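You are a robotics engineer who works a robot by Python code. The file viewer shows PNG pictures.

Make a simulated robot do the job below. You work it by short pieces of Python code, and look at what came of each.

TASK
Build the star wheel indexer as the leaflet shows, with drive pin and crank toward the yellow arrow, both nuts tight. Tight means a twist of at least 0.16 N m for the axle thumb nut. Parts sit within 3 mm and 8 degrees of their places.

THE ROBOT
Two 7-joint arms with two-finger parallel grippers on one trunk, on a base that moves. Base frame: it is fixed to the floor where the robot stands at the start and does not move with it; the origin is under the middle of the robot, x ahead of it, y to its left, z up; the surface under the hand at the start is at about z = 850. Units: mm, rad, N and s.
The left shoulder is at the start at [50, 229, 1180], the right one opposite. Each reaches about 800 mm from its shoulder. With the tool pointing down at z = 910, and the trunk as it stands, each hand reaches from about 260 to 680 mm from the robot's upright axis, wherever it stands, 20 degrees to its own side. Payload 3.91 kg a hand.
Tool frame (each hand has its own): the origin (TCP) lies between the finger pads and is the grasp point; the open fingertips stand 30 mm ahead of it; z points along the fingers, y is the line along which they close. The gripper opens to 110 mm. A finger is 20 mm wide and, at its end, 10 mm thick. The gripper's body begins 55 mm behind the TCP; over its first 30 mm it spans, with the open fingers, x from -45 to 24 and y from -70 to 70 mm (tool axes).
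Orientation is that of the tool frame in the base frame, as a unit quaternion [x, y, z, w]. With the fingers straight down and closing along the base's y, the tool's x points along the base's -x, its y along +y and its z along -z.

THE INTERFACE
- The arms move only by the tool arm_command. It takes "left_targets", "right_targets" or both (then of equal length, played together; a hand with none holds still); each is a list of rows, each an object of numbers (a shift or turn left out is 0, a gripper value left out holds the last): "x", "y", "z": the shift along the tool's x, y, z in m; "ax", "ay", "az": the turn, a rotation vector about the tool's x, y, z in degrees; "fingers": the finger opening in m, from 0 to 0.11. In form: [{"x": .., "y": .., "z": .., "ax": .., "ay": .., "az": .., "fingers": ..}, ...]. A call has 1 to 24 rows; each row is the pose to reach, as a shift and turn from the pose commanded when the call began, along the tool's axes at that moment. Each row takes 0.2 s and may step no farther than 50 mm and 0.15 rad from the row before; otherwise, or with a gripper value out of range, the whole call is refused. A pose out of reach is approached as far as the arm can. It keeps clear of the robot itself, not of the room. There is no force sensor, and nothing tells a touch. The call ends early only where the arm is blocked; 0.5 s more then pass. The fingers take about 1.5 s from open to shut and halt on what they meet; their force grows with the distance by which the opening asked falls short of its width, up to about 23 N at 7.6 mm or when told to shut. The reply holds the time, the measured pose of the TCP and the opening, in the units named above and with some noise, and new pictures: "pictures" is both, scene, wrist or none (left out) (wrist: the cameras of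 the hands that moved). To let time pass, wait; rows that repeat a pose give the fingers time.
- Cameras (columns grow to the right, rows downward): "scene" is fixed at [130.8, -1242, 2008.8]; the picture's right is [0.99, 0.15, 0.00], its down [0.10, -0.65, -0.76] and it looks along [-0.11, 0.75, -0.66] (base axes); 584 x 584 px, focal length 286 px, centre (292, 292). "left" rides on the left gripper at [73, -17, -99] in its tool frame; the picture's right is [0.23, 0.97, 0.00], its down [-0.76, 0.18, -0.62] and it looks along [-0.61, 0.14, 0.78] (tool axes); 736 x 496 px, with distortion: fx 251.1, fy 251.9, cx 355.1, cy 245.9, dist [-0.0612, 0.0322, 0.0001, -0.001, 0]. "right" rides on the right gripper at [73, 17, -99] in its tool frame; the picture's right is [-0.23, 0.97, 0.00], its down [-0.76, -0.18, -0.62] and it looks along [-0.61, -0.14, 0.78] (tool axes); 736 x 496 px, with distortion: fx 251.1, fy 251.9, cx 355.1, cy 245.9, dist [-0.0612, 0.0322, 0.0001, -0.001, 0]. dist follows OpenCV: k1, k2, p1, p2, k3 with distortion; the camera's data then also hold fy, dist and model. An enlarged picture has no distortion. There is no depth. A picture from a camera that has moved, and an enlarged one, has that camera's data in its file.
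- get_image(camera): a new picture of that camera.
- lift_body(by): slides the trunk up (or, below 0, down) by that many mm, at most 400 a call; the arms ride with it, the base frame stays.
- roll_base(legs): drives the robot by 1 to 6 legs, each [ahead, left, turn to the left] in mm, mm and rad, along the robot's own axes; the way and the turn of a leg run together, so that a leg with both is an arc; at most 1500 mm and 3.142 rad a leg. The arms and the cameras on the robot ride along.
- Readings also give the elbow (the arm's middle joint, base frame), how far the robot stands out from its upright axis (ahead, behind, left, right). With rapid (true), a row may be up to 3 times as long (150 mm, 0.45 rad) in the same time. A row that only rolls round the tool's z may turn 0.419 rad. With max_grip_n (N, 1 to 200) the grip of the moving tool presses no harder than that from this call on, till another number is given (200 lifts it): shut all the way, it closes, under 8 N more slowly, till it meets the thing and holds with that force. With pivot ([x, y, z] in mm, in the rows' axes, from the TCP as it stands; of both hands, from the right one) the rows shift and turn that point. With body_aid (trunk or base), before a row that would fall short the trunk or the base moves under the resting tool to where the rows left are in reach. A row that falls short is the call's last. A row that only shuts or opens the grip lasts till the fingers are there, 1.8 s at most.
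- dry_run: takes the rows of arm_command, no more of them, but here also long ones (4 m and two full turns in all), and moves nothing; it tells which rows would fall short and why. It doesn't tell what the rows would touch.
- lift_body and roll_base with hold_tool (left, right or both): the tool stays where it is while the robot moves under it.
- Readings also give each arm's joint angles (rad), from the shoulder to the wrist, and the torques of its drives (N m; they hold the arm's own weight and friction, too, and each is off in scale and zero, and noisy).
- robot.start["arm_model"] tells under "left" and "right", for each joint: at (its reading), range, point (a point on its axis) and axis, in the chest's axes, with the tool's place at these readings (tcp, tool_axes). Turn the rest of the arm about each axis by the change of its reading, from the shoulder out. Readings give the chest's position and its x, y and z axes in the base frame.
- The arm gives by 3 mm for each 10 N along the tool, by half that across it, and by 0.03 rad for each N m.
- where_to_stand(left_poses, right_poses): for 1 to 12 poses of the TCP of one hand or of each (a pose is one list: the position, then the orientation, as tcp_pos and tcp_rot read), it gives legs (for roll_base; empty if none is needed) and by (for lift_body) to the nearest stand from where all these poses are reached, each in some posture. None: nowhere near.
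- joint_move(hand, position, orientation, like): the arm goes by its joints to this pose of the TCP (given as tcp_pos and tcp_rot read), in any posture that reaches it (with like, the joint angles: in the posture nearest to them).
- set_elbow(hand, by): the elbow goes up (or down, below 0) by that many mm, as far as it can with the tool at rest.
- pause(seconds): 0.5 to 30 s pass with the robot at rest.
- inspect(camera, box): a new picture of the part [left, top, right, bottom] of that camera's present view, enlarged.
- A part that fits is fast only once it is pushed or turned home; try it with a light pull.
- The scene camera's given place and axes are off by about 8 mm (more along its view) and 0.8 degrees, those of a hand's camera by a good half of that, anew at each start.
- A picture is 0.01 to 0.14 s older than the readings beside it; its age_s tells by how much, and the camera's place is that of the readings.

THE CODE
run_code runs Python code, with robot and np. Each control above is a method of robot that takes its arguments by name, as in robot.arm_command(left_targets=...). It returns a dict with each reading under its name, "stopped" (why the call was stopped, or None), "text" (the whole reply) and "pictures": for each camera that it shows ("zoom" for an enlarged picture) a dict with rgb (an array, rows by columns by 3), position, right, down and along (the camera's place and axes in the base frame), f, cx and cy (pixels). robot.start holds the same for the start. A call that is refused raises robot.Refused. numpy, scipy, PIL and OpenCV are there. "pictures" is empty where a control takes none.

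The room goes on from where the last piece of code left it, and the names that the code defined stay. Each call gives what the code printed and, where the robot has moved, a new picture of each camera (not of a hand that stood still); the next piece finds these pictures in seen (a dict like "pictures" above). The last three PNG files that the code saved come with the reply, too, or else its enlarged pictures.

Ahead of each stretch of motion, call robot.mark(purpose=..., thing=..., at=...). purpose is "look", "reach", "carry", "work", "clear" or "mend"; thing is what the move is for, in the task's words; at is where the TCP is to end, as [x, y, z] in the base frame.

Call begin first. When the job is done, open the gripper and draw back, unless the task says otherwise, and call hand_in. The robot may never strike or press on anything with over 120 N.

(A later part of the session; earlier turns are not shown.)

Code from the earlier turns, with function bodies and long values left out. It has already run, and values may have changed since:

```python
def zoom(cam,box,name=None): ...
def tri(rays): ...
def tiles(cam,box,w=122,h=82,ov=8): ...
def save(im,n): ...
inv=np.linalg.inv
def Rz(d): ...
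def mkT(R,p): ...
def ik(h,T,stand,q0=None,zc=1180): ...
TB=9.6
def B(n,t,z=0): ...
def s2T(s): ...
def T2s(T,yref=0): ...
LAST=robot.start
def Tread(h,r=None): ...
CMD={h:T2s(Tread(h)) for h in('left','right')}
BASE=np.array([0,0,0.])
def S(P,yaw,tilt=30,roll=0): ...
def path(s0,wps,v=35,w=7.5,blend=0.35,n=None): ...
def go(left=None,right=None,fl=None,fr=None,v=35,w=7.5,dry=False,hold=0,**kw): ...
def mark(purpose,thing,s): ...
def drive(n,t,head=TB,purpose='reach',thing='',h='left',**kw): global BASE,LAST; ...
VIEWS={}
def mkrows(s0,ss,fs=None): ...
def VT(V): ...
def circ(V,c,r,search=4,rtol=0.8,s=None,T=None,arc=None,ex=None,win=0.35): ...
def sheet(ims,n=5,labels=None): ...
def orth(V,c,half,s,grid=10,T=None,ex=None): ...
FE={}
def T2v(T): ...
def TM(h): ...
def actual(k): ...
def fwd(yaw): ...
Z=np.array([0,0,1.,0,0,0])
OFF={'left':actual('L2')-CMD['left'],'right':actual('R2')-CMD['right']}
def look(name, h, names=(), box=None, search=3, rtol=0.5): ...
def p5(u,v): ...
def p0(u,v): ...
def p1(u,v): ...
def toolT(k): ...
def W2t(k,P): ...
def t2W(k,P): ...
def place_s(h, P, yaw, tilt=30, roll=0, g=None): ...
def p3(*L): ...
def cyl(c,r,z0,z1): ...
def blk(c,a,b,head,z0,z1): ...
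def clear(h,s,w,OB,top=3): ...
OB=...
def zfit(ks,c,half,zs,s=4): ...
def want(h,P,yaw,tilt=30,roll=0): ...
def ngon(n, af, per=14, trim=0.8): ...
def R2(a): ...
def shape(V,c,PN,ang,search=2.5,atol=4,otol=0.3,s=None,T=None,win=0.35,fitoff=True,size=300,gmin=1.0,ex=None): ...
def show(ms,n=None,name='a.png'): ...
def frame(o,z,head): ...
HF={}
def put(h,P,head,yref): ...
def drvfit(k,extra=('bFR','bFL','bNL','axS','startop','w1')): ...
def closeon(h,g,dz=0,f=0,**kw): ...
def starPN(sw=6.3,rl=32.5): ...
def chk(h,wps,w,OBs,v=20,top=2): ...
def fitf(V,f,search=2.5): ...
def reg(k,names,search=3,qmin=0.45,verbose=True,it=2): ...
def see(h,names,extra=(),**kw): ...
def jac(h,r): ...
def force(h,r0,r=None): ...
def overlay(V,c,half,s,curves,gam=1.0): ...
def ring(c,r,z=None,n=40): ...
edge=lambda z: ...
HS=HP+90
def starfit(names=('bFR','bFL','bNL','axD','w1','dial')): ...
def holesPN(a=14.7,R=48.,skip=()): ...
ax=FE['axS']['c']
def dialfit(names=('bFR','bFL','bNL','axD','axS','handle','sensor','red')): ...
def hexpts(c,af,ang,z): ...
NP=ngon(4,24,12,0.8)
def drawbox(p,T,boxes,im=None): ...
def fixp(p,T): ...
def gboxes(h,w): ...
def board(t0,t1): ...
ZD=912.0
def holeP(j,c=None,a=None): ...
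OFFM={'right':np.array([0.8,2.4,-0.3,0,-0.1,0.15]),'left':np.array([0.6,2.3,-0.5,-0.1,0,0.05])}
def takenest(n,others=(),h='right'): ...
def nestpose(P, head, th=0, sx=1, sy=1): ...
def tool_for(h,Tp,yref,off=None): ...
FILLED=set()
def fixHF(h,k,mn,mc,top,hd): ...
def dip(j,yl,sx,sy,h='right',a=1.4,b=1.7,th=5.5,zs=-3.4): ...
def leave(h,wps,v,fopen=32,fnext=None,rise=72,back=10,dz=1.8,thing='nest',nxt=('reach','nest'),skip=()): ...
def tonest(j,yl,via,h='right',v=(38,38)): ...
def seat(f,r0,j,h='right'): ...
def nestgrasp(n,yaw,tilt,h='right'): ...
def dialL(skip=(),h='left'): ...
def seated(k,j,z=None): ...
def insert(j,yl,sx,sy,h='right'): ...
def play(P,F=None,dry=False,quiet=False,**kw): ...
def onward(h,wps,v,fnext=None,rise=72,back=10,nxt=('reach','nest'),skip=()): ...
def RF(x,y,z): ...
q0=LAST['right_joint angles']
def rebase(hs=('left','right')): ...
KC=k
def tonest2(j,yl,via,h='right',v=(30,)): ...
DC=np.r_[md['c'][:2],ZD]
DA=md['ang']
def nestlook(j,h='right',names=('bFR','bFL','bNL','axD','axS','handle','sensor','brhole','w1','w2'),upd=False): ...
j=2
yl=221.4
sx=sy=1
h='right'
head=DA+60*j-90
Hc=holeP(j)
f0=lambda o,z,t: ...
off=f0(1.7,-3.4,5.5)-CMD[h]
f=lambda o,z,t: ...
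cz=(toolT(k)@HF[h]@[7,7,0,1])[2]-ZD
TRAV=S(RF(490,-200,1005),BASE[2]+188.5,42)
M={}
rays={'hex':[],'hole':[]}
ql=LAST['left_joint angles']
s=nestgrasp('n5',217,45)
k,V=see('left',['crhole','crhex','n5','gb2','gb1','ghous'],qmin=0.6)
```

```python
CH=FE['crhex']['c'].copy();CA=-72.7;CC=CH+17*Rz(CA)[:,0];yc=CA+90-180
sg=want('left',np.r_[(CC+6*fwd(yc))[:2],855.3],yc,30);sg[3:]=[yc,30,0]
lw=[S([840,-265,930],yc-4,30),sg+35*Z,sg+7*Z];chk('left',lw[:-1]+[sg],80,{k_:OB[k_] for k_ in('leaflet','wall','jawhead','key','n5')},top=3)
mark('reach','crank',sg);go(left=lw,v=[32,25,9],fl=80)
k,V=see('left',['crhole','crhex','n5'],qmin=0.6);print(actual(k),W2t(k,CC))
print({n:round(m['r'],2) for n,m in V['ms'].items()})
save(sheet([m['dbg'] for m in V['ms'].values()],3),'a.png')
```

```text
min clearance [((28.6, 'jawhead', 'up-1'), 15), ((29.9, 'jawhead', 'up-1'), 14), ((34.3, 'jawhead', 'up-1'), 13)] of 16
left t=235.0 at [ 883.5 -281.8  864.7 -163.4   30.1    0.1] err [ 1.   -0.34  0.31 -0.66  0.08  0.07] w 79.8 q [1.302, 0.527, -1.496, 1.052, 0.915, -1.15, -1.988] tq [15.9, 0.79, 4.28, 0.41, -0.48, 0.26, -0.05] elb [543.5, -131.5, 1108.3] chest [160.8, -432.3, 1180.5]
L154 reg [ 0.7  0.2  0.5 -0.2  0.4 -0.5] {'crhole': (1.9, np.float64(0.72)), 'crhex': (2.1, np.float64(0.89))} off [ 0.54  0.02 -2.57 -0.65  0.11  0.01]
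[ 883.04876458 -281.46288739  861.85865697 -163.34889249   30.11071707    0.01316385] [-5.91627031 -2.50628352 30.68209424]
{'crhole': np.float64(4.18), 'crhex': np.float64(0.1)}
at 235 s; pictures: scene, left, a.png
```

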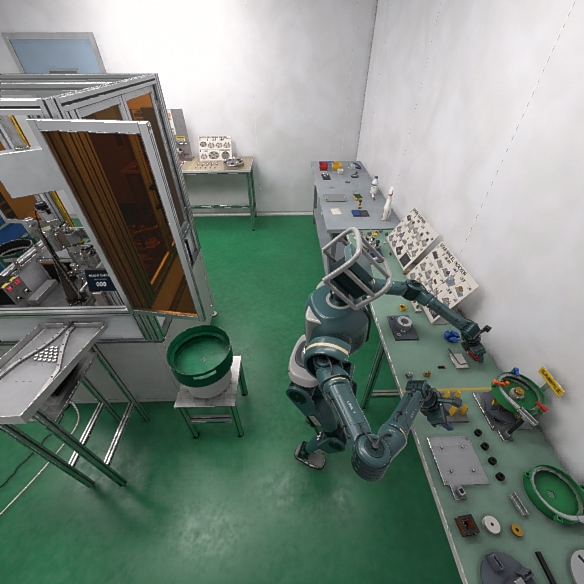

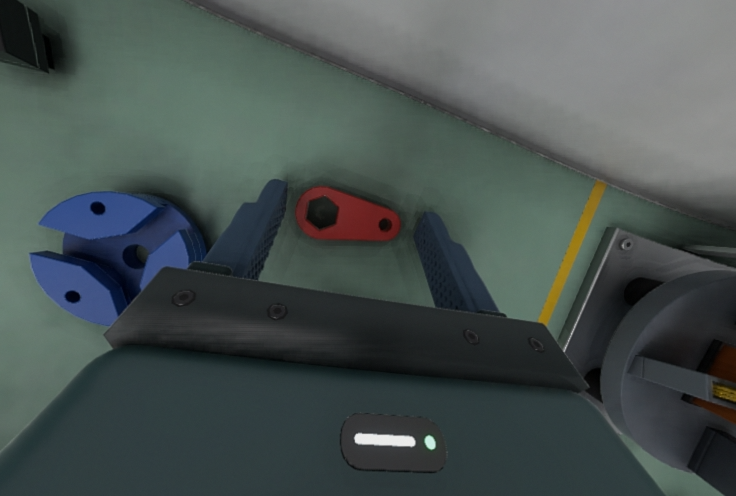

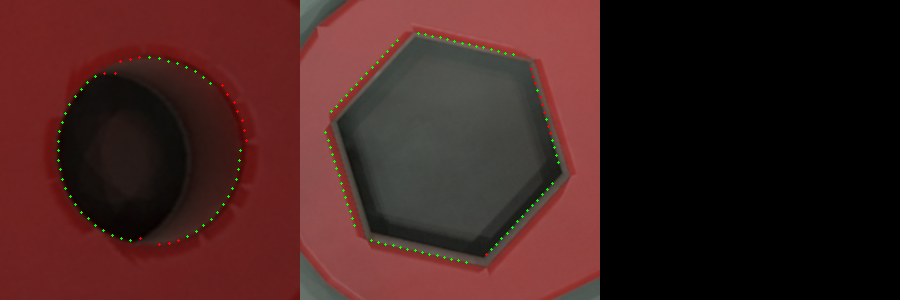

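```python
def crankPN():
    P=[];N=[];b=np.degrees(np.arcsin(6/40))
    for a in np.radians(np.linspace(100,260,26)):n=[np.cos(a),np.sin(a)];P.append(16*np.array(n));N.append(n)
    for a in np.radians(np.linspace(-70,70,16)):n=[np.cos(a),np.sin(a)];P.append([40,0]+10*np.array(n));N.append(n)
    for sg in(1,-1):
        n=np.array([np.sin(np.radians(b)),sg*np.cos(np.radians(b))])
        for u in np.linspace(0.1,0.9,16):P.append((1-u)*16*n+u*([40,0]+10*n));N.append(n)
    return np.array(P),np.array(N)
PNC=crankPN();V=look(k,'left',[dict(c=CC,r=36)]);reg(k,['crhole','crhex'],verbose=False)
for kk in(k,'L153',KC):
    ms=VIEWS[kk];m1=shape(ms,CH,ngon(6,18.6),CA,2,2,0.3);m2=circ(ms,FE['crhole']['c'],4.2,2,0.3);m3=shape(ms,CH,PNC,CA,2,1,0.3,size=600)
    print(kk,'spacing',np.linalg.norm(m1['c']-m2['c']).round(2),'hexoff',round(m1['off'],2),'outline',(m3['c']-CH).round(2),round(m3['ang'],2),round(m3['off'],2),round(m3['q'],2))
    if kk==k:save(m3['dbg'],'a.png')
```

```text
L154 spacing 40.29 hexoff 0.04 outline [-0.02 -0.47  0.  ] -72.7 -0.22 0.84
L153 spacing 40.05 hexoff 0.1 outline [-0.18  0.16  0.  ] -73.03 -0.06 0.96
R145 spacing 40.14 hexoff 0.12 outline [-0.17 -0.04  0.  ] -73.33 -0.11 0.96
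at 235 s; pictures: a.png
```

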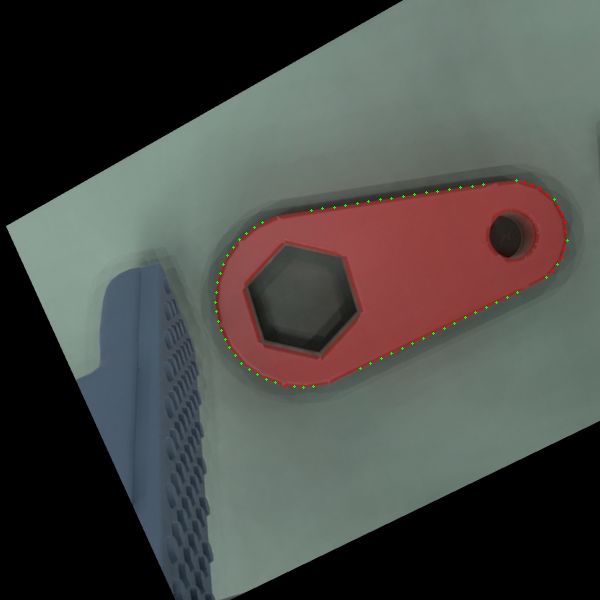

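```python
s=CMD['left'].copy();s[:3]+=s2T(s)[:3,1]*-2.0;s[2]-=5.8;s[3]+=0.4
go(left=s,v=3)
V=look('Lc','left',[dict(c=CC,r=36),'crhex','crhole']);k='Lc';reg(k,['crhole','crhex'])
m1=shape(V,CH,ngon(6,18.6),CA,2,2,0.3);m2=circ(V,FE['crhole']['c'],4.2,2,0.3);sp=np.linalg.norm(m1['c']-m2['c']);o=VT(V)[:3,3]
c1=o+(m1['c']-o)*40/sp;c2=o+(m2['c']-o)*40/sp;d=c2-c1;hd=np.degrees(np.arctan2(d[1],d[0]));g=W2t(k,c1+d*17/40)
print('spacing',sp,'tip-top',actual(k)[2]-c1[2],'g',g,'yaw',actual(k)[3]+90-hd)
assert abs(g[1])<3 and -5.5<actual(k)[2]-c1[2]<-1.5
HF['left']=inv(toolT(k))@frame(c1,[0,0,1],hd);HF['left'][1,3]-=g[1]
closeon('left',g);assert 62<LAST['left_width']<68
s0=CMD['left'].copy();tv=S(RF(470,330,1012),BASE[2]-178,30)
lw=[s0+25*Z,S([850,-262,930],yc-3,30),tv];chk('left',lw,66,{k_:OB[k_] for k_ in('leaflet','wall','jawhead','key','n5')},top=2)
mark('carry','crank',tv);go(left=lw,v=[8,22,32])
p=zoom('left',[270,150,430,270],'a.png')
```

```text
left t=236.1 at [ 882.9 -278.9  858.4 -163.    30.1    0.2] err [ 0.99  0.7  -0.19 -0.71  0.1   0.16] w 79.8 q [1.292, 0.522, -1.497, 1.04, 0.909, -1.141, -1.981] tq [15.74, 0.96, 3.98, 0.7, -0.53, 0.26, 0.02] elb [544.3, -133.8, 1104.6] chest [160.8, -432.3, 1180.5]
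Lc reg [ 2.  -0.6  2.3  0.4  1.   0. ] {'crhole': (2.6, np.float64(0.75)), 'crhex': (2.5, np.float64(0.8))} off [ 1.22 -0.32 -2.94 -0.57  0.02  0.02]
spacing 40.443882131782786 tip-top -4.222418057916684 g [-2.4414551  -1.26633309 23.71196824] yaw 0.49712883862501656
left t=237.3 at [ 882.2 -277.4  857.3 -163.    30.1    0.2] err [ 0.68  1.   -1.29 -0.71  0.1   0.16] w 64.7 q [1.29, 0.527, -1.497, 1.044, 0.908, -1.14, -1.981] tq [16.23, 1.64, 4.17, 1.02, -0.46, 0.21, 0.02] elb [542.4, -134.5, 1104.9] chest [160.8, -432.3, 1180.5]
min clearance [((36.1, 'jawhead', 'up-1'), 0), ((38.2, 'jawhead', 'up-1'), 1)] of 16
left t=240.5 at [ 680.2 -198.  1010.6 -188.9   30.5    0.2] err [-2.42  0.23 -1.35 -0.31  0.49  0.2 ] w 64.7 q [1.436, 1.358, -1.358, 2.164, 1.194, -1.3, -2.264] tq [8.63, 0.53, 5.08, -0.35, -0.4, 0.32, -0.02] elb [391.9, 64.2, 1174.9] chest [159.7, -433.0, 1181.7]
at 241 s; pictures: scene, left, a.png
```

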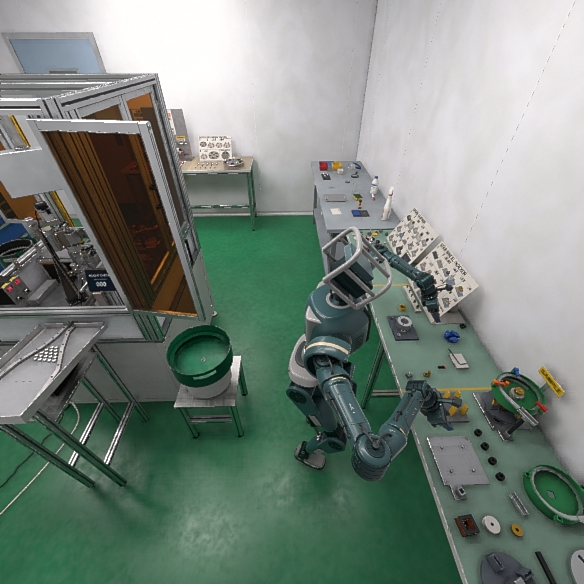

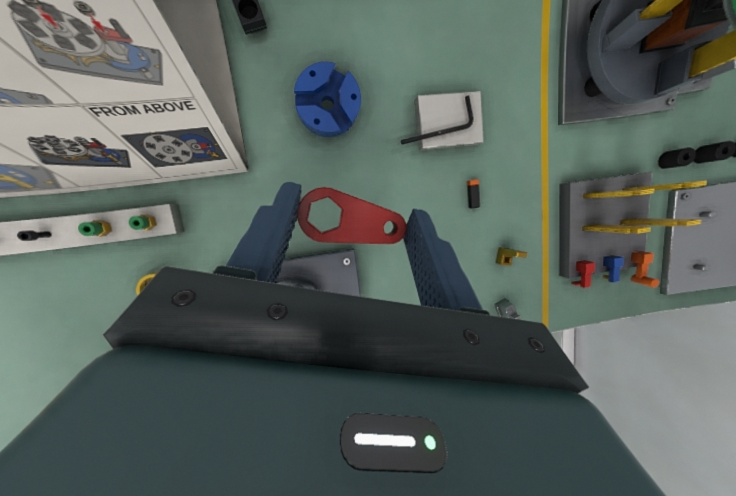

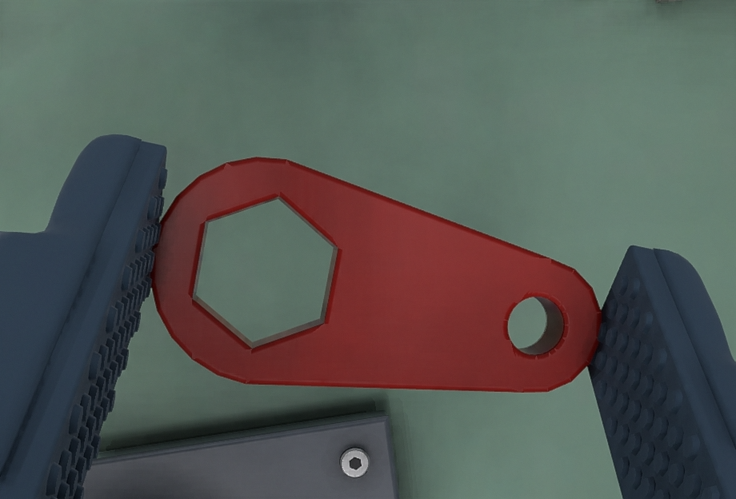

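```python
r=drive(88,-248,TB+27,thing='nest',h='right');rebase()
k,V=see('right',['gb2','gb1','ghous','n5'],qmin=0.6);KB=k
V['ts']+=tiles('right',[380,0,560,200],180,122)
pts=np.array([[697+s_*0.492,-211.5,851+s_*0.871] for s_ in np.arange(0,304,6)])@Rz(TB).T
save(np.hstack([overlay(VIEWS[kk],[790,-90,900],110,3.5,[(pts,(255,0,0))]) for kk in(KB,'R1')]),'a.png')
for al,tl in((15,45),(18,45),(15,48),(20,45)):
    s=S(np.r_[(FE['n5']['c']+3*fwd(202+al))[:2],866.5],202+al,tl);print(al,tl,clear('right',s,42,{k_:OB[k_] for k_ in('leaflet','wall','jawhead')}))
```

```text
base [ 131.8        -227.5          35.29420018] [  92.01438781 -246.29421925    0.        ]
left t=243.3 at [ 323.7  307.9 1010.8 -142.8   30.1    0.1] err [-1.05 -5.55 -1.16 -0.11  0.07  0.08] w 64.7 q [1.438, 1.354, -1.358, 2.157, 1.199, -1.306, -2.269] tq [8.31, 1.24, 4.94, -0.01, -0.42, 0.38, -0.06] elb [-60.6, 281.0, 1175.8] chest [132.7, -230.5, 1182.9]
right t=243.3 at [ 644.  -109.4 1005.7  224.    41.9   -0.3] err [ 1.48 -1.93 -0.36  0.2  -0.06 -0.26] w 41.6 q [1.847, 1.042, -1.93, 2.274, 0.888, -1.091, -1.845] tq [9.72, -1.08, 6.68, -1.34, -0.58, 0.24, -0.04] elb [596.0, -503.6, 1222.3] chest [132.7, -230.5, 1182.9]
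R155 reg [-0.5  1.   0.8 -1.1 -0.9  0.2] {'n5': (0.3, np.float64(1.0))} off [ 0.57  2.29 -1.42  0.24 -0.07 -0.2 ]
15 45 [(11.5, 'leaflet', 'body'), (29.3, 'wall', 'tip1'), (30.7, 'jawhead', 'box')]
18 45 [(15.1, 'leaflet', 'body'), (28.0, 'wall', 'tip1'), (30.7, 'jawhead', 'box')]
15 48 [(12.8, 'leaflet', 'body'), (25.2, 'jawhead', 'box'), (29.7, 'wall', 'tip1')]
20 45 [(17.4, 'leaflet', 'body'), (27.2, 'wall', 'tip1'), (30.7, 'jawhead', 'box')]
at 243 s; pictures: scene, right, left, a.png
```

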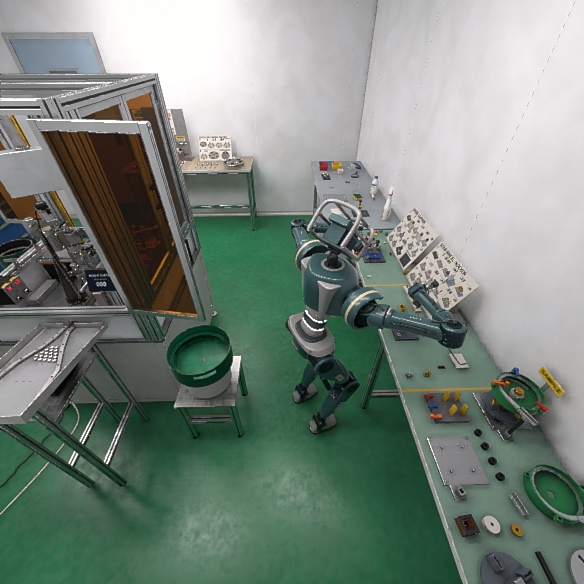

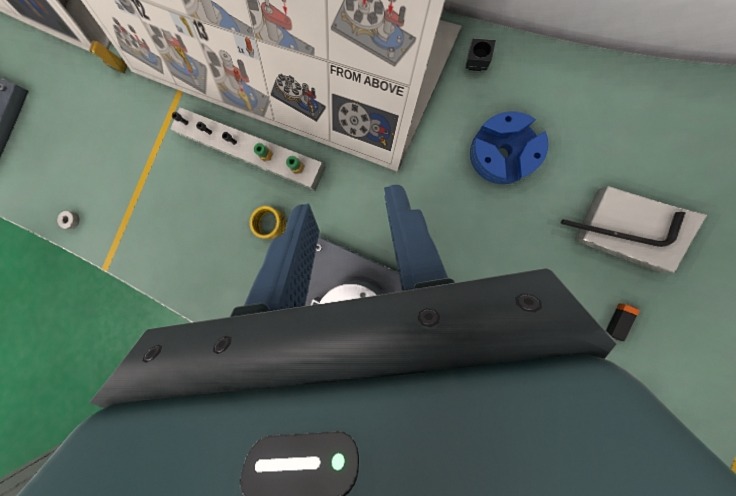

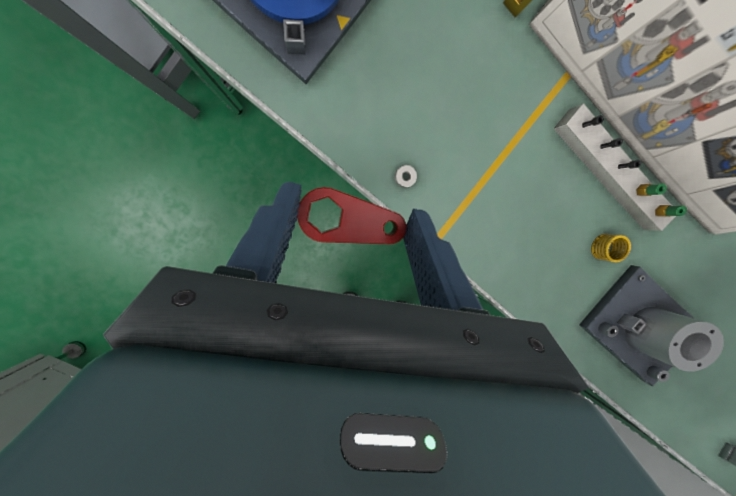

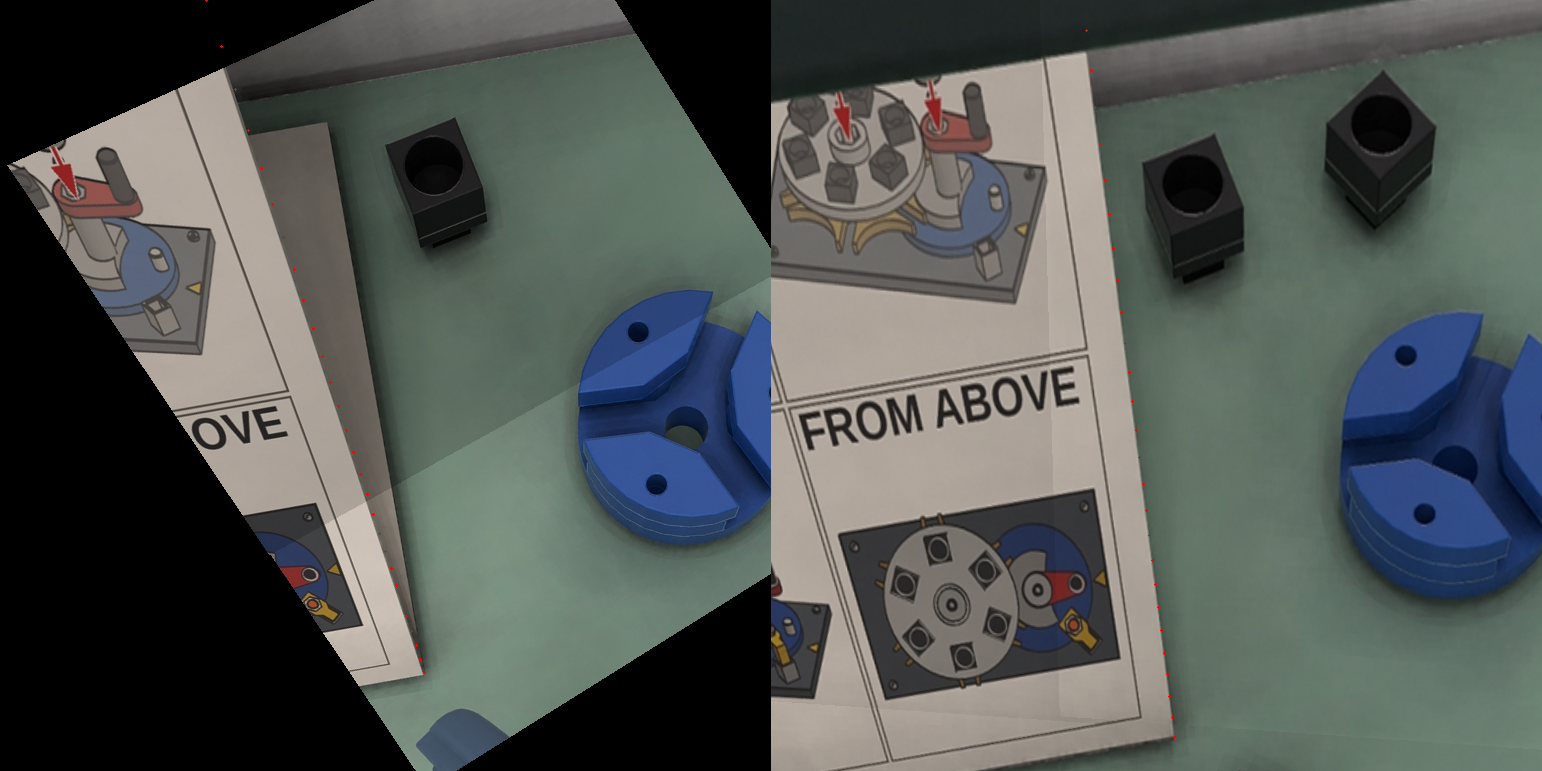

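```python
import inspect as _ins
print({k:(v['c'].round(1),{a:b for a,b in v.items() if a!='c' and np.size(b)<4}) for k,v in FE.items()})
print(list(OB), OFFM)
```

```text
{'gb2': (array([ 620.2, -208.9,  863.7]), {'r': 4.3}), 'gb1': (array([595.2, -65.1, 863.8]), {'r': 4.3}), 'gp1': (array([508.4, -91.3, 872.7]), {'r': 9}), 'gp2': (array([ 529.6, -213.4,  872.7]), {'r': 9}), 'ghous': (array([ 560.4, -145.2,  905.1]), {'r': 20}), 'spA': (array([ 516. , -291.6,  867.6]), {'r': 12.5}), 'drvtop': (array([ 625.7, -281.3,  919. ]), {'r': 5.5}), 'drvdisc': (array([ 625.6, -281.2,  857. ]), {'r': 55}), 'drvhole': (array([ 663.8, -305.2,  857. ]), {'r': 4}), 'n4': (array([ 682.2, -119.5,  872.3]), {'r': 9.15, 'a': -23.729569778721732}), 'bFR': (array([521.6, 473.2, 863.3]), {'r': 4.4}), 'w1': (array([411.8, 283.8, 856.5]), {'r': 12.97}), 'startop': (array([521.1, 346.5, 882.9]), {'r': 5.3}), 'dial': (array([502.7, 144.3, 859. ]), {'r': 68}), 'bNL': (array([359.8, 680.6, 863.4]), {'r': 4.4}), 'w2': (array([321.7, 817.3, 856.5]), {'r': 12.97}), 'nut1': (array([377.2, 859.1, 865.7]), {'r': 14.63, 'sg': 2}), 'red': (array([497.9, 860. , 872.5]), {'r': 8.5, 'sg': 2}), 'axS': (array([434.7, 611.4, 950.4]), {'r': 3}), 'axD': (array([450. , 522.7, 967.4]), {'r': 3}), 'bFL': (array([482. , 701.8, 863.2]), {'r': 4.4}), 'spB': (array([534.5, 790.3, 858.5]), {'r': 12.7}), 'pin': (array([340.3, 757.6, 872.3]), {'r': 4.5, 'sg': 1}), 'handle': (array([377.9, 764. , 889.7]), {'r': 7.95, 'sg': 2}), 'sensor': (array([415.3, 770.4, 879.6]), {'r': 5.95, 'sg': 2}), 'brhole': (array([482. , 781.8, 892.5]), {'r': 6.5}), 'wcap': (array([548., 717., 865.]), {'r': 8}), 'rod': (array([447.3, 846.8, 911. ]), {'r': 4}), 'nut2': (array([537.3, 896.4, 864.7]), {'r': 14.63}), 'brc1': (array([495.4, 772.8, 891.1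]), {'r': 1}), 'brc2': (array([491.4, 794.5, 892.2]), {'r': 1}), 'disc2': (array([449.9, 522.3, 879. ]), {'r': 55.95}), 'hole2': (array([457.9, 477.5, 879.3]), {'r': 4.22}), 'hc': (array([321.2, 772.4, 862.6]), {'r': 1}), 'n1': (array([483.1,  -4.1, 872.3]), {'r': 9.15, 'a': -3.7494979095158403}), 'n2': (array([619.9, 238.6, 872.3]), {'r': 9.0, 'a': -25.179945878256273}), 'dialh': (array([502.7, 144.3, 859. ]), {'r': 56, 'ang': 29.73}), 'n3': (array([664.8, -67.2, 872.3]), {'r': 9.15, 'a': 49.70063628074667}), 'n5': (array([877.2, -99. , 872.3]), {'r': 9.15, 'a': 21.958429381441185}), 'n6': (array([ 895.5, -156.7,  872.3]), {'r': 9.15, 'a': 43.12708060179112}), 'crhole': (array([ 884.6, -302.5,  858.3]), {'r': 4.2}), 'crhex': (array([ 872.7, -264.2,  858.3]), {'r': 11, 'ang': -72.7})}
['rod', 'red', 'wcap', 'nut2', 'nut1', 'bracket', 'handle', 'sensor', 'axS', 'axD', 'socket', 'leaflet', 'drv', 'wall', 'jawhead', 'key', 'n5', 'screws', 'spring', 'gplate', 'dial', 'gjaw', 'h0', 'h1', 'h2', 'h3', 'h4', 'h5'] {'right': array([ 0.8       ,  2.2       , -0.6       ,  0.00073371, -0.11868512,  0.09321601]), 'left': array([ 0.6 ,  2.3 , -0.5 , -0.1 ,  0.  ,  0.05])}
at 243 s; pictures: none, as the robot has not moved
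```

```python
O5={k:x for k,x in OB.items() if k!='n5'}
for yaw in (217,220):
    sg=S(np.r_[(FE['n5']['c']+3*fwd(yaw))[:2],866.5],yaw,45)
    print(yaw,clear('right',sg,42,O5,3))
    pre=sg.copy();pre[:3]-=45*fwd(yaw);pre[2]+=22
    pre0=sg.copy();pre0[:3]-=120*fwd(yaw);pre0[2]+=70
    chk('right',[pre0-OFFM['right'],pre-OFFM['right'],sg-OFFM['right']],42,OB,top=4)
    print(pre0,pre,sg)
    print(ik('right',s2T(sg),BASE,LAST['right_joint angles'],LAST['chest position'][2]))
p=robot.get_image(camera='right')['pictures']['right'];save(p['rgb'],'a.png')
```

```text
217 [(11.5, 'leaflet', 'body'), (29.3, 'wall', 'tip1'), (30.7, 'jawhead', 'box')]
min clearance [((6.1, 'n5', 'tip1'), 16), ((6.5, 'n5', 'tip-1'), 15), ((12.2, 'n5', 'tip-1'), 14), ((17.9, 'jawhead', 'tip1'), 12)] of 17
[ 783.76778266 -169.44357414  936.5         217.           45.            0.        ] [ 843.66544592 -124.30744741  888.5         217.           45.            0.        ] [879.60404387 -97.22577137 866.5        217.          45.           0.        ]
(array([ 1.5 ,  0.78, -2.01,  1.26,  0.95, -0.46, -2.14]), 0.0, array([ 613., -418., 1159.]))
220 [(15.1, 'leaflet', 'body'), (28.0, 'wall', 'tip1'), (30.7, 'jawhead', 'box')]
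min clearance [((5.7, 'n5', 'tip1'), 17), ((6.0, 'n5', 'tip-1'), 16), ((11.5, 'n5', 'tip-1'), 15), ((19.5, 'jawhead', 'tip1'), 13)] of 18
[ 787.58093749 -174.23736677  936.5         220.           45.            0.        ] [ 845.03427073 -126.02829604  888.5         220.           45.            0.        ] [879.50627067 -97.10285361 866.5        220.          45.           0.        ]
(array([ 1.51,  0.78, -2.03,  1.25,  1.03, -0.41, -2.25]), 0.0, array([ 613., -420., 1160.]))
at 243 s; pictures: a.png
```

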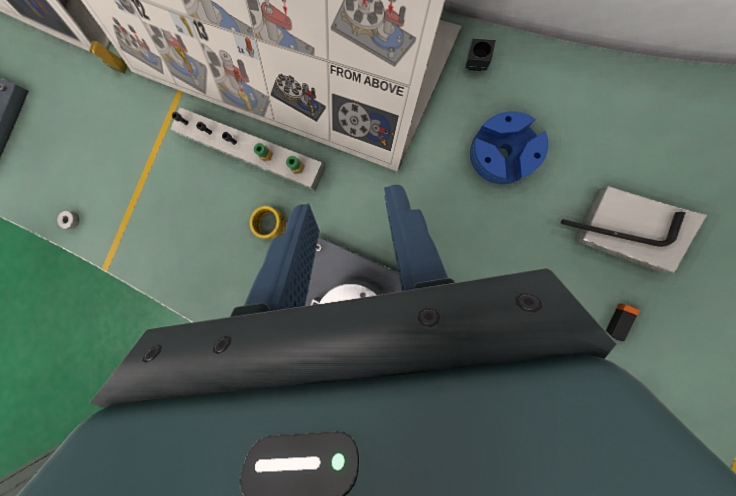

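```python
yaw=219
sg=S(np.r_[(FE['n5']['c']+3*fwd(yaw))[:2],866.5],yaw,45)
pre=sg.copy();pre[:3]-=32*fwd(yaw);pre[2]+=17
pre0=sg.copy();pre0[:3]-=120*fwd(yaw);pre0[2]+=75
P=path(CMD['right'],[pre0-OFFM['right'],pre-OFFM['right']],[35,18])
print([clear('right',s+OFFM['right'],42,OB,1)[0] for s in P])
print([clear('right',s+OFFM['right'],42,{'l':OB['leaflet']},1)[0][0] for s in P])
mark('reach','nest',sg);play({'right':P});OFF['right']=OFFM['right'].copy()
k,V=see('right',['n5'],[dict(c=FE['n5']['c'],r=22)],qmin=0.7)
m=circ(V,FE['n5']['c'],9,2.5,0.3);m2=shape(V,m['c'],NP,FE['n5']['a'],3,2,0.2);show(dict(a=m,b=m2))
print(actual(k),W2t(k,m['c']))
```

```text
[(100.2, 'gplate', 'tip-1'), (100.1, 'gplate', 'tip-1'), (90.1, 'leaflet', 'tip1'), (72.2, 'leaflet', 'tip-1'), (58.4, 'leaflet', 'tip-1'), (54.2, 'leaflet', 'tip-1'), (50.5, 'jawhead', 'tip1'), (41.3, 'jawhead', 'tip1'), (32.2, 'jawhead', 'tip1'), (23.7, 'jawhead', 'tip1'), (23.5, 'jawhead', 'tip1'), (22.8, 'leaflet', 'rail'), (20.0, 'leaflet', 'rail')]
[123.2, 104.9, 90.1, 72.2, 58.4, 54.2, 51.6, 46.5, 41.1, 40.1, 34.1, 22.8, 20.0]
right t=246.5 at [ 854.5 -117.1  883.8  219.3   44.7   -0.1] err [ 0.63  2.4  -0.31  0.35 -0.39 -0.02] w 41.6 q [1.55, 0.881, -2.025, 1.435, 0.892, -0.494, -2.122] tq [13.76, -0.08, 7.06, -1.65, -0.37, 0.41, 0.01] elb [611.7, -452.8, 1171.5] chest [132.8, -231.7, 1186.9]
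R156 reg [-0.5  0.8 -0.4 -0.  -0.2  0.3] {'n5': (0.2, np.float64(0.99))} off [ 0.51  3.41 -2.39  0.44 -0.42 -0.02]
a [877.23 -99.04 872.3 ] r/off 9.16 q 0.99 
b [877.16 -99.15 872.3 ] r/off -0.05 q 0.79 ang 21.64
[ 854.37604266 -116.06925171  881.7060415   219.44152032   44.69565852   -0.1106034 ] [13.6220702   1.37957486 56.70645035]
at 247 s; pictures: scene, right, a.png
```

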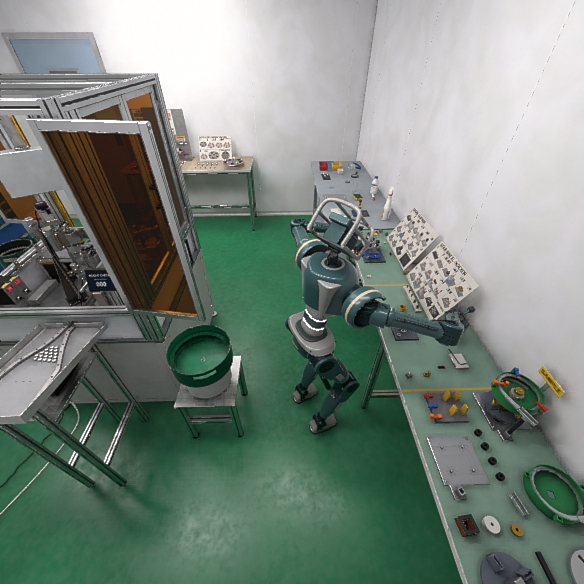

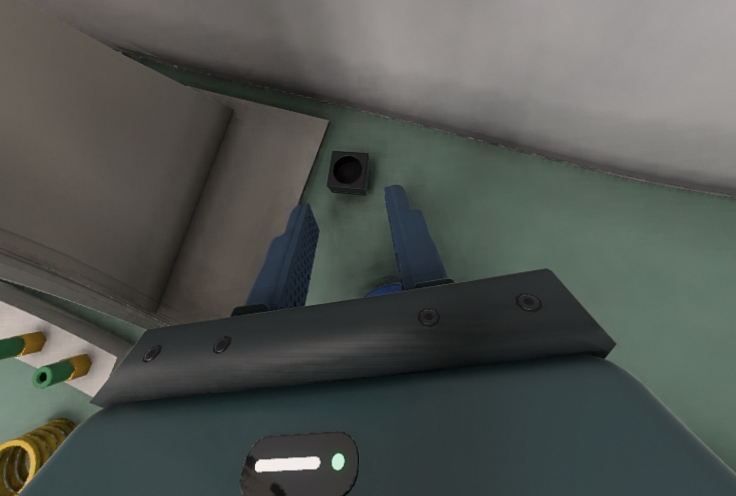

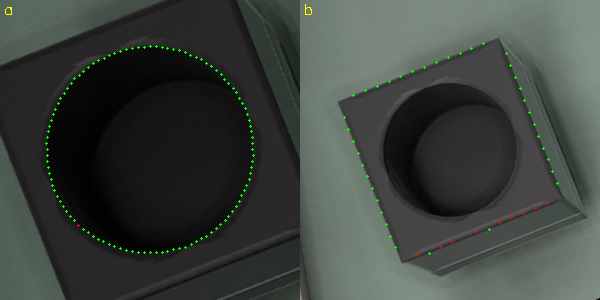

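```python
off=OFF['right'].copy();off[2]=-1.6;off[3:]=0.5*(off[3:]+OFFM['right'][3:])
s1=sg-off
P=path(CMD['right'],[s1],12)
print([clear('right',s+off,42,OB,2) for s in P])
play({'right':P})
k=takenest('n5')
```

```text
[[(17.8, 'leaflet', 'rail'), (17.9, 'n5', 'tip1')], [(11.7, 'n5', 'tip-1'), (17.0, 'leaflet', 'rail')], [(6.4, 'n5', 'tip-1'), (14.9, 'leaflet', 'body')], [(6.1, 'n5', 'tip-1'), (14.0, 'leaflet', 'body')], [(6.0, 'n5', 'mid-1'), (13.9, 'leaflet', 'body')]]
right t=248.1 at [879.5 -95.4 864.4 219.   45.4  -0.3] err [ 0.5   5.18 -3.66  0.22  0.13 -0.25] w 41.6 q [1.501, 0.768, -2.03, 1.244, 0.97, -0.417, -2.175] tq [14.78, 0.98, 6.59, -1.8, -0.32, 0.43, 0.0] elb [615.1, -419.6, 1162.0] chest [132.9, -231.7, 1186.8]
R157 reg [ 0.4  2.   0.1 -0.4  0.1 -0.1] {'n5': (0.3, np.float64(0.88))} off [-0.22  4.3  -4.15  0.2   0.1  -0.25]
n5 pocket r 9.174 ang 21.6 g [ 3.87  1.1  22.02] tip z 863.9
right t=248.9 at [880.3 -97.2 865.3 219.1  45.3  -0.3] err [ 0.55  4.24 -2.81  0.33  0.01 -0.25] w 23.5 q [1.501, 0.768, -2.032, 1.241, 0.976, -0.414, -2.182] tq [15.06, 0.57, 6.04, -2.24, -0.17, 0.53, -0.09] elb [615.1, -419.6, 1162.0] chest [132.8, -231.7, 1186.8]
at 249 s; pictures: scene, right, 904_zoom.png
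```

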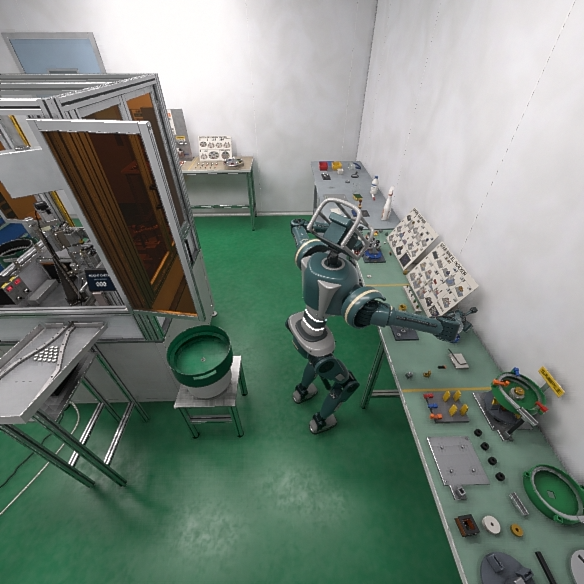

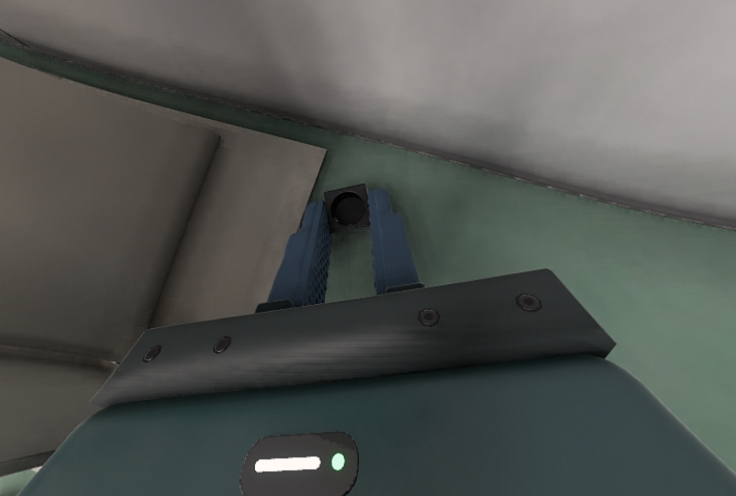

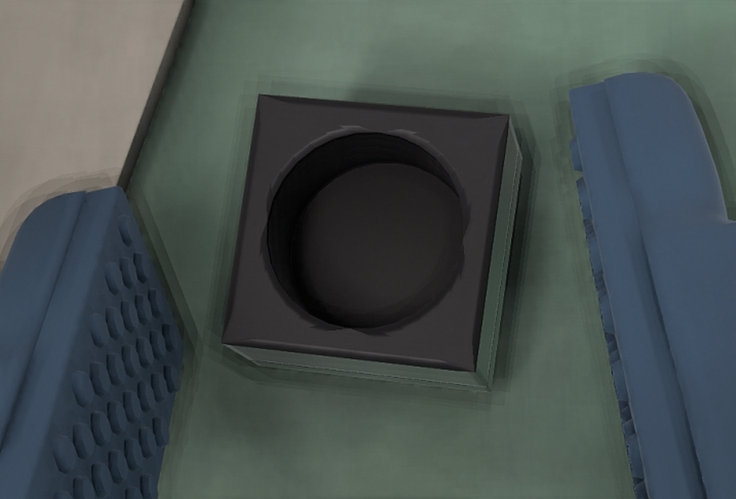

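```python
h='right'
V=look('R158',h,[dict(c=FE['n5']['c'],r=22)])
V['Tr']=Tread(h)@inv(VIEWS[k]['tcp'])@toolT(k)@TM(h)
k2='R158';a=actual(k2);print(a)
mc=circ(V,FE['n5']['c'],9.15,4,0.4);P_,N_=ngon(4,24,14,0.6);sel=np.abs(N_[:,0])>0.5
mn=shape(V,mc['c'],(P_[sel],N_[sel]),a[3]-180,1.5,3,0.3);show(dict(c=mc,n=mn))
print('in tool',W2t(k2,mc['c']),W2t(k2,mn['c']),'old HF top',(HF[h]@[0,0,23.8,1])[:3], 'dang',mn['ang']-(a[3]-180))
```

```text
[879.55748906 -98.04961632 864.80835845 219.09114677  45.25988114  -0.28381413]
c [878.84 -98.66 872.3 ] r/off 9.24 q 0.72 
n [878.57 -98.42 872.3 ] r/off 0.00 q 1.00 ang 39.12
in tool [ 4.65867894 -0.00981805 24.05790634] [ 4.61328994 -0.37299493 24.01465952] old HF top [ 3.86560194 -0.12051182 22.01986895] dang 0.02556387787677039
at 249 s; pictures: a.png
```

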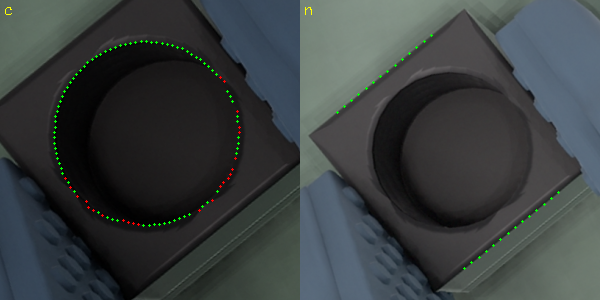

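```python
top=mc['c']*1.0;top+=0.5*((mn['c']-mc['c'])@fwd(a[3]))*fwd(a[3])
HF[h]=inv(toolT(k2))@frame(top-[0,0,23.8],[0,0,1],a[3]+180)
print((HF[h]@[0,0,23.8,1])[:3])
OFF[h]=a-CMD[h]
s0=CMD[h].copy()
w1=s0+10*Z;w1[:3]-=4*fwd(219)
w2=s0+32*Z;w2[:3]-=36*fwd(219)
w3=s0+95*Z;w3[:3]-=125*fwd(219)
tr=S(RF(470,20,1012),BASE[2]+205,45)
P=path(s0,[w1,w2,w3,tr],[8,18,30,38])
print([clear(h,s+OFF[h],24,OB,1)[0] for s in P])
pc=[min((round(float(np.linalg.norm(x-(s2T(s+OFF[h])@HF[h]@[0,0,10,1])[:3],axis=1).min()),1),kk) for kk,x in OB.items()) for s in P];print(pc)
print(tr,CMD['left'],ik(h,s2T(tr),BASE,LAST['right_joint angles'],1186))
```

```text
[ 4.63662337 -0.00981805 24.03564978]
[(15.3, 'leaflet', 'body'), (15.0, 'leaflet', 'body'), (17.1, 'leaflet', 'rail'), (22.5, 'leaflet', 'rail'), (31.3, 'jawhead', 'tip1'), (43.2, 'jawhead', 'tip1'), (57.7, 'leaflet', 'tip-1'), (61.8, 'leaflet', 'tip-1'), (61.9, 'leaflet', 'tip-1'), (66.6, 'leaflet', 'tip-1'), (71.6, 'leaflet', 'tip1'), (88.7, 'leaflet', 'tip1'), (103.0, 'screws', 'tip-1'), (100.8, 'spring', 'tip-1'), (104.1, 'spring', 'tip-1'), (108.8, 'spring', 'tip1'), (114.8, 'spring', 'tip1'), (127.5, 'spring', 'tip1'), (133.5, 'spring', 'tip1')]
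[(52.0, 'wall'), (56.7, 'wall'), (58.2, 'jawhead'), (45.1, 'jawhead'), (36.6, 'jawhead'), (44.2, 'jawhead'), (60.9, 'jawhead'), (74.6, 'jawhead'), (75.1, 'leaflet'), (68.2, 'leaflet'), (78.2, 'leaflet'), (99.7, 'leaflet'), (105.8, 'screws'), (104.9, 'screws'), (104.8, 'spring'), (109.7, 'spring'), (120.7, 'spring'), (138.4, 'spring'), (145.8, 'spring')]
[ 503.8566575    60.37817495 1012.          240.29420018   45.            0.        ] [ 322.48160665  308.17764485 1013.77809753 -142.70579982   30.            0.        ] (array([ 1.77,  0.42, -1.83,  2.12,  0.83, -1.15, -1.63]), 0.0, array([ 601., -309., 1240.]))
at 249 s; pictures: none, as the robot has not moved
```

```python
def emu(h,ss,n,t,head=TB):
    D=mkT(Rz(BASE[2]),np.r_[BASE[:2],0])@inv(mkT(Rz(head),np.r_[B(n,t)[:2],0]))
    L=[T2s(D@s2T(s),s[3]+BASE[2]-head) for s in ss]
    return L
sh=tool_for('right',nestpose(holeP(3)+[0,0,-10],11.4),191.4,OFFM['right'])
print(sh)
for n_,t_ in((41,390),(30,400),(41,420),(10,420)):
    L=emu('right',[sh+60*Z,sh],n_,t_)
    P=path(CMD['right'],[w3]+L,60,w=15)
    r=robot.dry_run(right_targets=mkrows(CMD['right'],P[:24]));print(n_,t_,len(P),r['text'][:300])
    print(ik('right',s2T(sh),np.r_[B(n_,t_)[:2],TB],[1.77,.42,-1.83,2.12,.83,-1.15,-1.63],1186))
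```

```text
[387.64932621 599.51042089 918.90835845 191.39926629  45.37856626  -0.37703014]
41 390 14 every row is in reach
(array([ 1.41, -0.17, -1.8 ,  1.65,  0.63, -1.61, -1.26]), 0.0, array([ 344.,  294., 1132.]))
30 400 14 every row is in reach
(array([ 1.5 , -0.15, -1.87,  1.66,  0.7 , -1.53, -1.2 ]), 0.0, array([ 337.,  298., 1158.]))
41 420 13 every row is in reach
(array([ 1.53, -0.11, -1.9 ,  1.76,  0.71, -1.55, -1.15]), 0.0, array([ 350.,  306., 1166.]))
10 420 13 every row is in reach
(array([ 1.53, -0.09, -1.89,  1.68,  0.71, -1.47, -1.22]), 0.0, array([ 322.,  296., 1167.]))
at 249 s; pictures: scene
```

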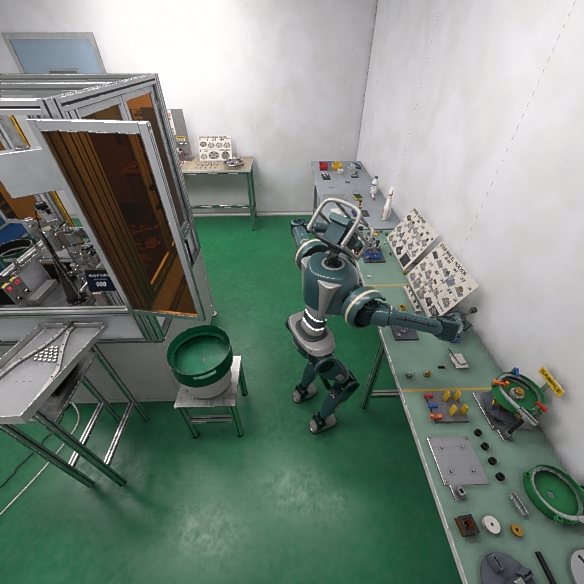

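```python
tr=S(RF(452,60,1012),BASE[2]+188,45)
P=path(CMD[h],[w1,w2,w3,tr],[8,18,30,40])
print(min(clear(h,s+OFF[h],24,OB,1)[0] for s in P))
mark('carry','nest',tr);play({h:P})
OFF[h]=OFFM[h].copy()
print(LAST['right_width'],LAST['left_width'])
```

```text
(15.1, 'leaflet', 'body')
right t=253.2 at [ 463.7   83.5 1012.5  223.5   44.9   -0.2] err [-2.35  0.92  0.46  0.25 -0.08 -0.19] w 23.4 q [1.724, 0.119, -1.742, 1.979, 0.874, -1.517, -1.339] tq [12.62, 1.4, 7.18, -1.74, -0.79, -0.02, -0.06] elb [567.2, -227.0, 1225.4] chest [133.5, -232.1, 1182.0]
23.4 64.7
at 253 s; pictures: scene, right
```

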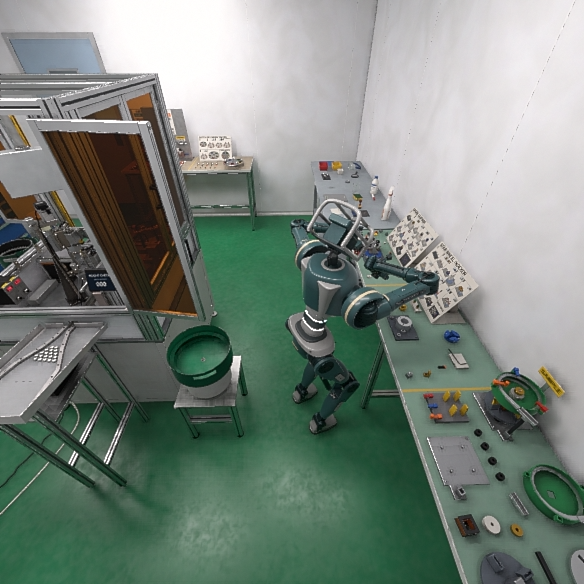

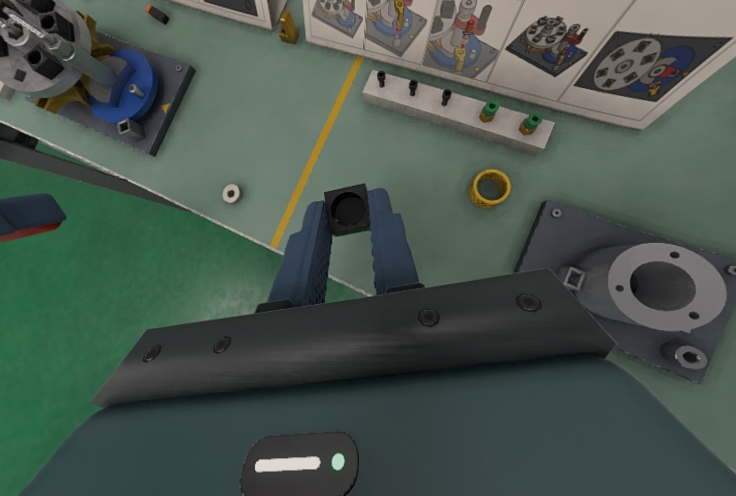

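```python
drive(50,430,TB,purpose='carry',thing='nest',h='right');rebase()
print(CMD)
```

```text
base [-12.2        418.4          8.70895849] [ 57.74689197 414.57532062   0.        ]
left t=259.4 at [ 396.9  819.6 1010.8 -169.1   29.9    0.2] err [-1.15  7.54 -2.99  0.17 -0.1   0.17] w 64.7 q [1.438, 1.354, -1.358, 2.157, 1.199, -1.306, -2.269] tq [8.13, 1.06, 5.09, -0.06, -0.51, 0.41, 0.0] elb [40.6, 964.0, 1175.8] chest [-12.0, 422.0, 1182.3]
right t=259.4 at [ 422.8  556.2 1013.4  197.1   44.9   -0.2] err [-2.7  10.03  1.43  0.4  -0.15 -0.16] w 23.4 q [1.726, 0.12, -1.74, 1.981, 0.874, -1.515, -1.34] tq [12.48, 0.93, 6.98, -1.51, -0.81, -0.14, -0.02] elb [377.1, 233.6, 1228.9] chest [-12.0, 422.0, 1182.3]
{'left': array([ 395.68345177,  819.96855564, 1013.73372816, -169.29104151,   30.        ,    0.        ]), 'right': array([ 422.00483005,  553.98180838, 1014.03256654,  196.70895849,   45.        ,    0.        ])}
at 259 s; pictures: scene, right, left
```

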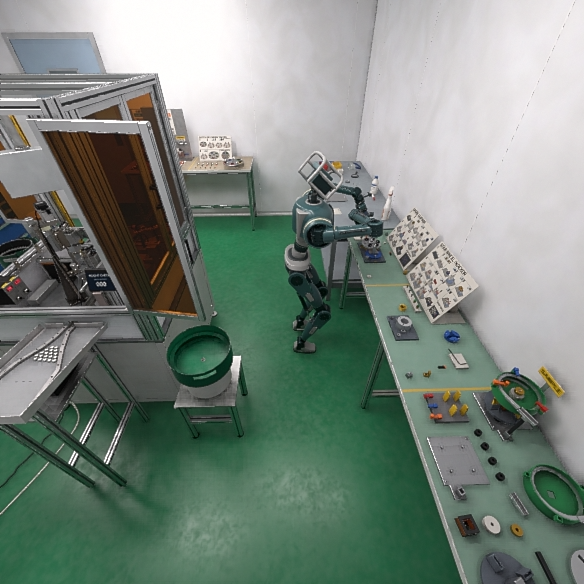

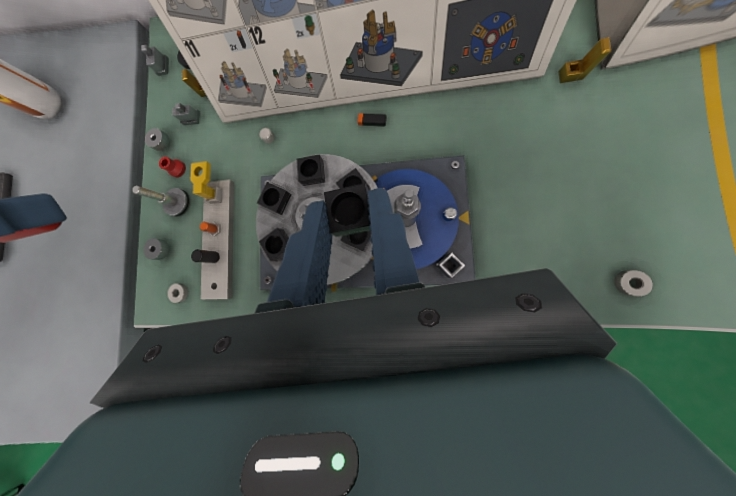

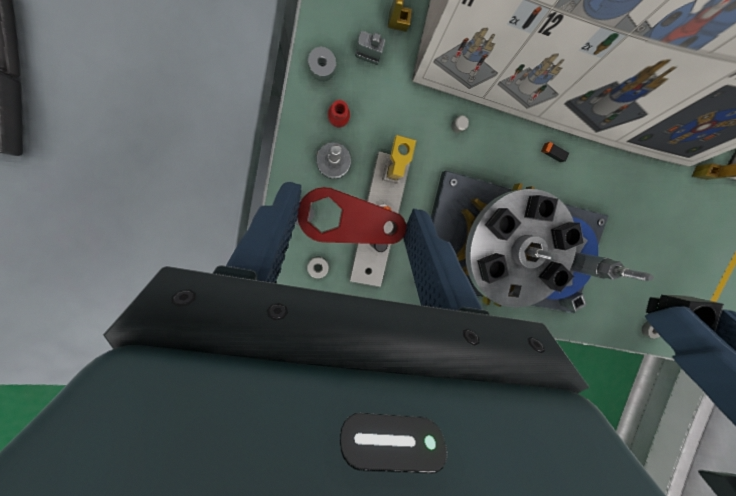

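```python
kL,VL=see('left',['bFR','bFL','axS','axD','w2','nut1','nut2','red'],[dict(c=DC,r=72)],qmin=0.6)
md=shape(VL,DC,holesPN(14.6,48,skip=FILLED),DA,1.5,3,0.15,size=600);print('hole',(md['c']-ax)[:2].round(2),'ang %.2f q %.2f'%(md['ang']-HS,md['q']))
mr=circ(VL,DC,67.95,2,0.0);print('rim',mr['c']-DC,mr['q'],DC-ax)
ms={j:seated(kL,j) for j in sorted(FILLED)}
mh=shape(VL,holeP(3),ngon(4,14.6),DA,3,4,0.15);d=mh['c']-mr['c'];print('hole3 r',np.hypot(*d[:2]),np.degrees(np.arctan2(d[1],d[0]))+180-HS,mh['ang']-HS,mh['q'])
ms['h']=mh;ms['rim']=mr;show({str(a):b for a,b in ms.items()},4)
kR,VR=see('right',['bFR','bFL','bNL','axD','w1','w2','nut1','disc2','hole2'][:-1],[dict(c=DC,r=72)],qmin=0.6)
print('DA-HS',DA-HS)
```

```text
L158 reg [-0.2  0.5  0.3 -0.2 -0.3 -0.7] {'bFR': (0.9, np.float64(0.97)), 'bFL': (1.1, np.float64(0.98)), 'axS': (0.4, np.float64(0.73)), 'axD': (0.6, np.float64(0.95)), 'w2': (1.0, np.float64(0.98)), 'nut2': (2.2, np.float64(0.91)), 'red': (0.9, np.float64(0.8))} off [ 2.35  0.3  -3.97  0.24  0.02  0.18]
hole [-0.12 -0.08] ang 3.28 q 1.00
rim [0.02474626 0.24214057 0.        ] 0.85 [ -0.17316526  -0.33111353 -38.37888494]
nest 0 r 47.82 head 4.53 own 3.84 off -0.30 q 0.75
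nest 1 r 48.69 head 3.57 own 2.31 off -0.27 q 1.00
nest 2 r 48.26 head 3.00 own 2.01 off -0.27 q 0.98
nest 4 r 47.02 head 2.39 own 2.31 off -0.33 q 0.73
nest 5 r 46.93 head 3.32 own 2.60 off -0.27 q 0.98
hole3 r 47.97946691142651 3.3003404028030445 3.331063262681141 1.0
0 [480.88 622.87 926.5 ] r/off -0.30 q 0.75 ang 13.65
1 [448.47 657.69 926.5 ] r/off -0.27 q 1.00 ang 72.12
2 [401.74 646.43 926.5 ] r/off -0.27 q 0.98 ang 131.83
4 [420.18 566.26 926.5 ] r/off -0.33 q 0.73 ang 252.13
5 [466.64 576.78 926.5 ] r/off -0.27 q 0.98 ang 312.42
h [387.84 600.38 912.  ] r/off -0.01 q 1.00 ang 13.15
rim [434.57 611.27 912.  ] r/off 67.95 q 0.85 
R159 reg [-0.1  0.4 -0.  -0.6  0.8 -0.1] {'bFR': (0.6, np.float64(0.98)), 'bNL': (0.4, np.float64(0.97)), 'axD': (0.9, np.float64(1.0)), 'w1': (0.1, np.float64(0.96)), 'w2': (0.3, np.float64(1.0)), 'nut1': (0.3, np.float64(0.81)), 'disc2': (2.8, np.float64(0.6))} off [ 1.32  1.58 -1.3   0.39 -0.07 -0.17]
DA-HS 1.643981821370323
at 259 s; pictures: a.png
```

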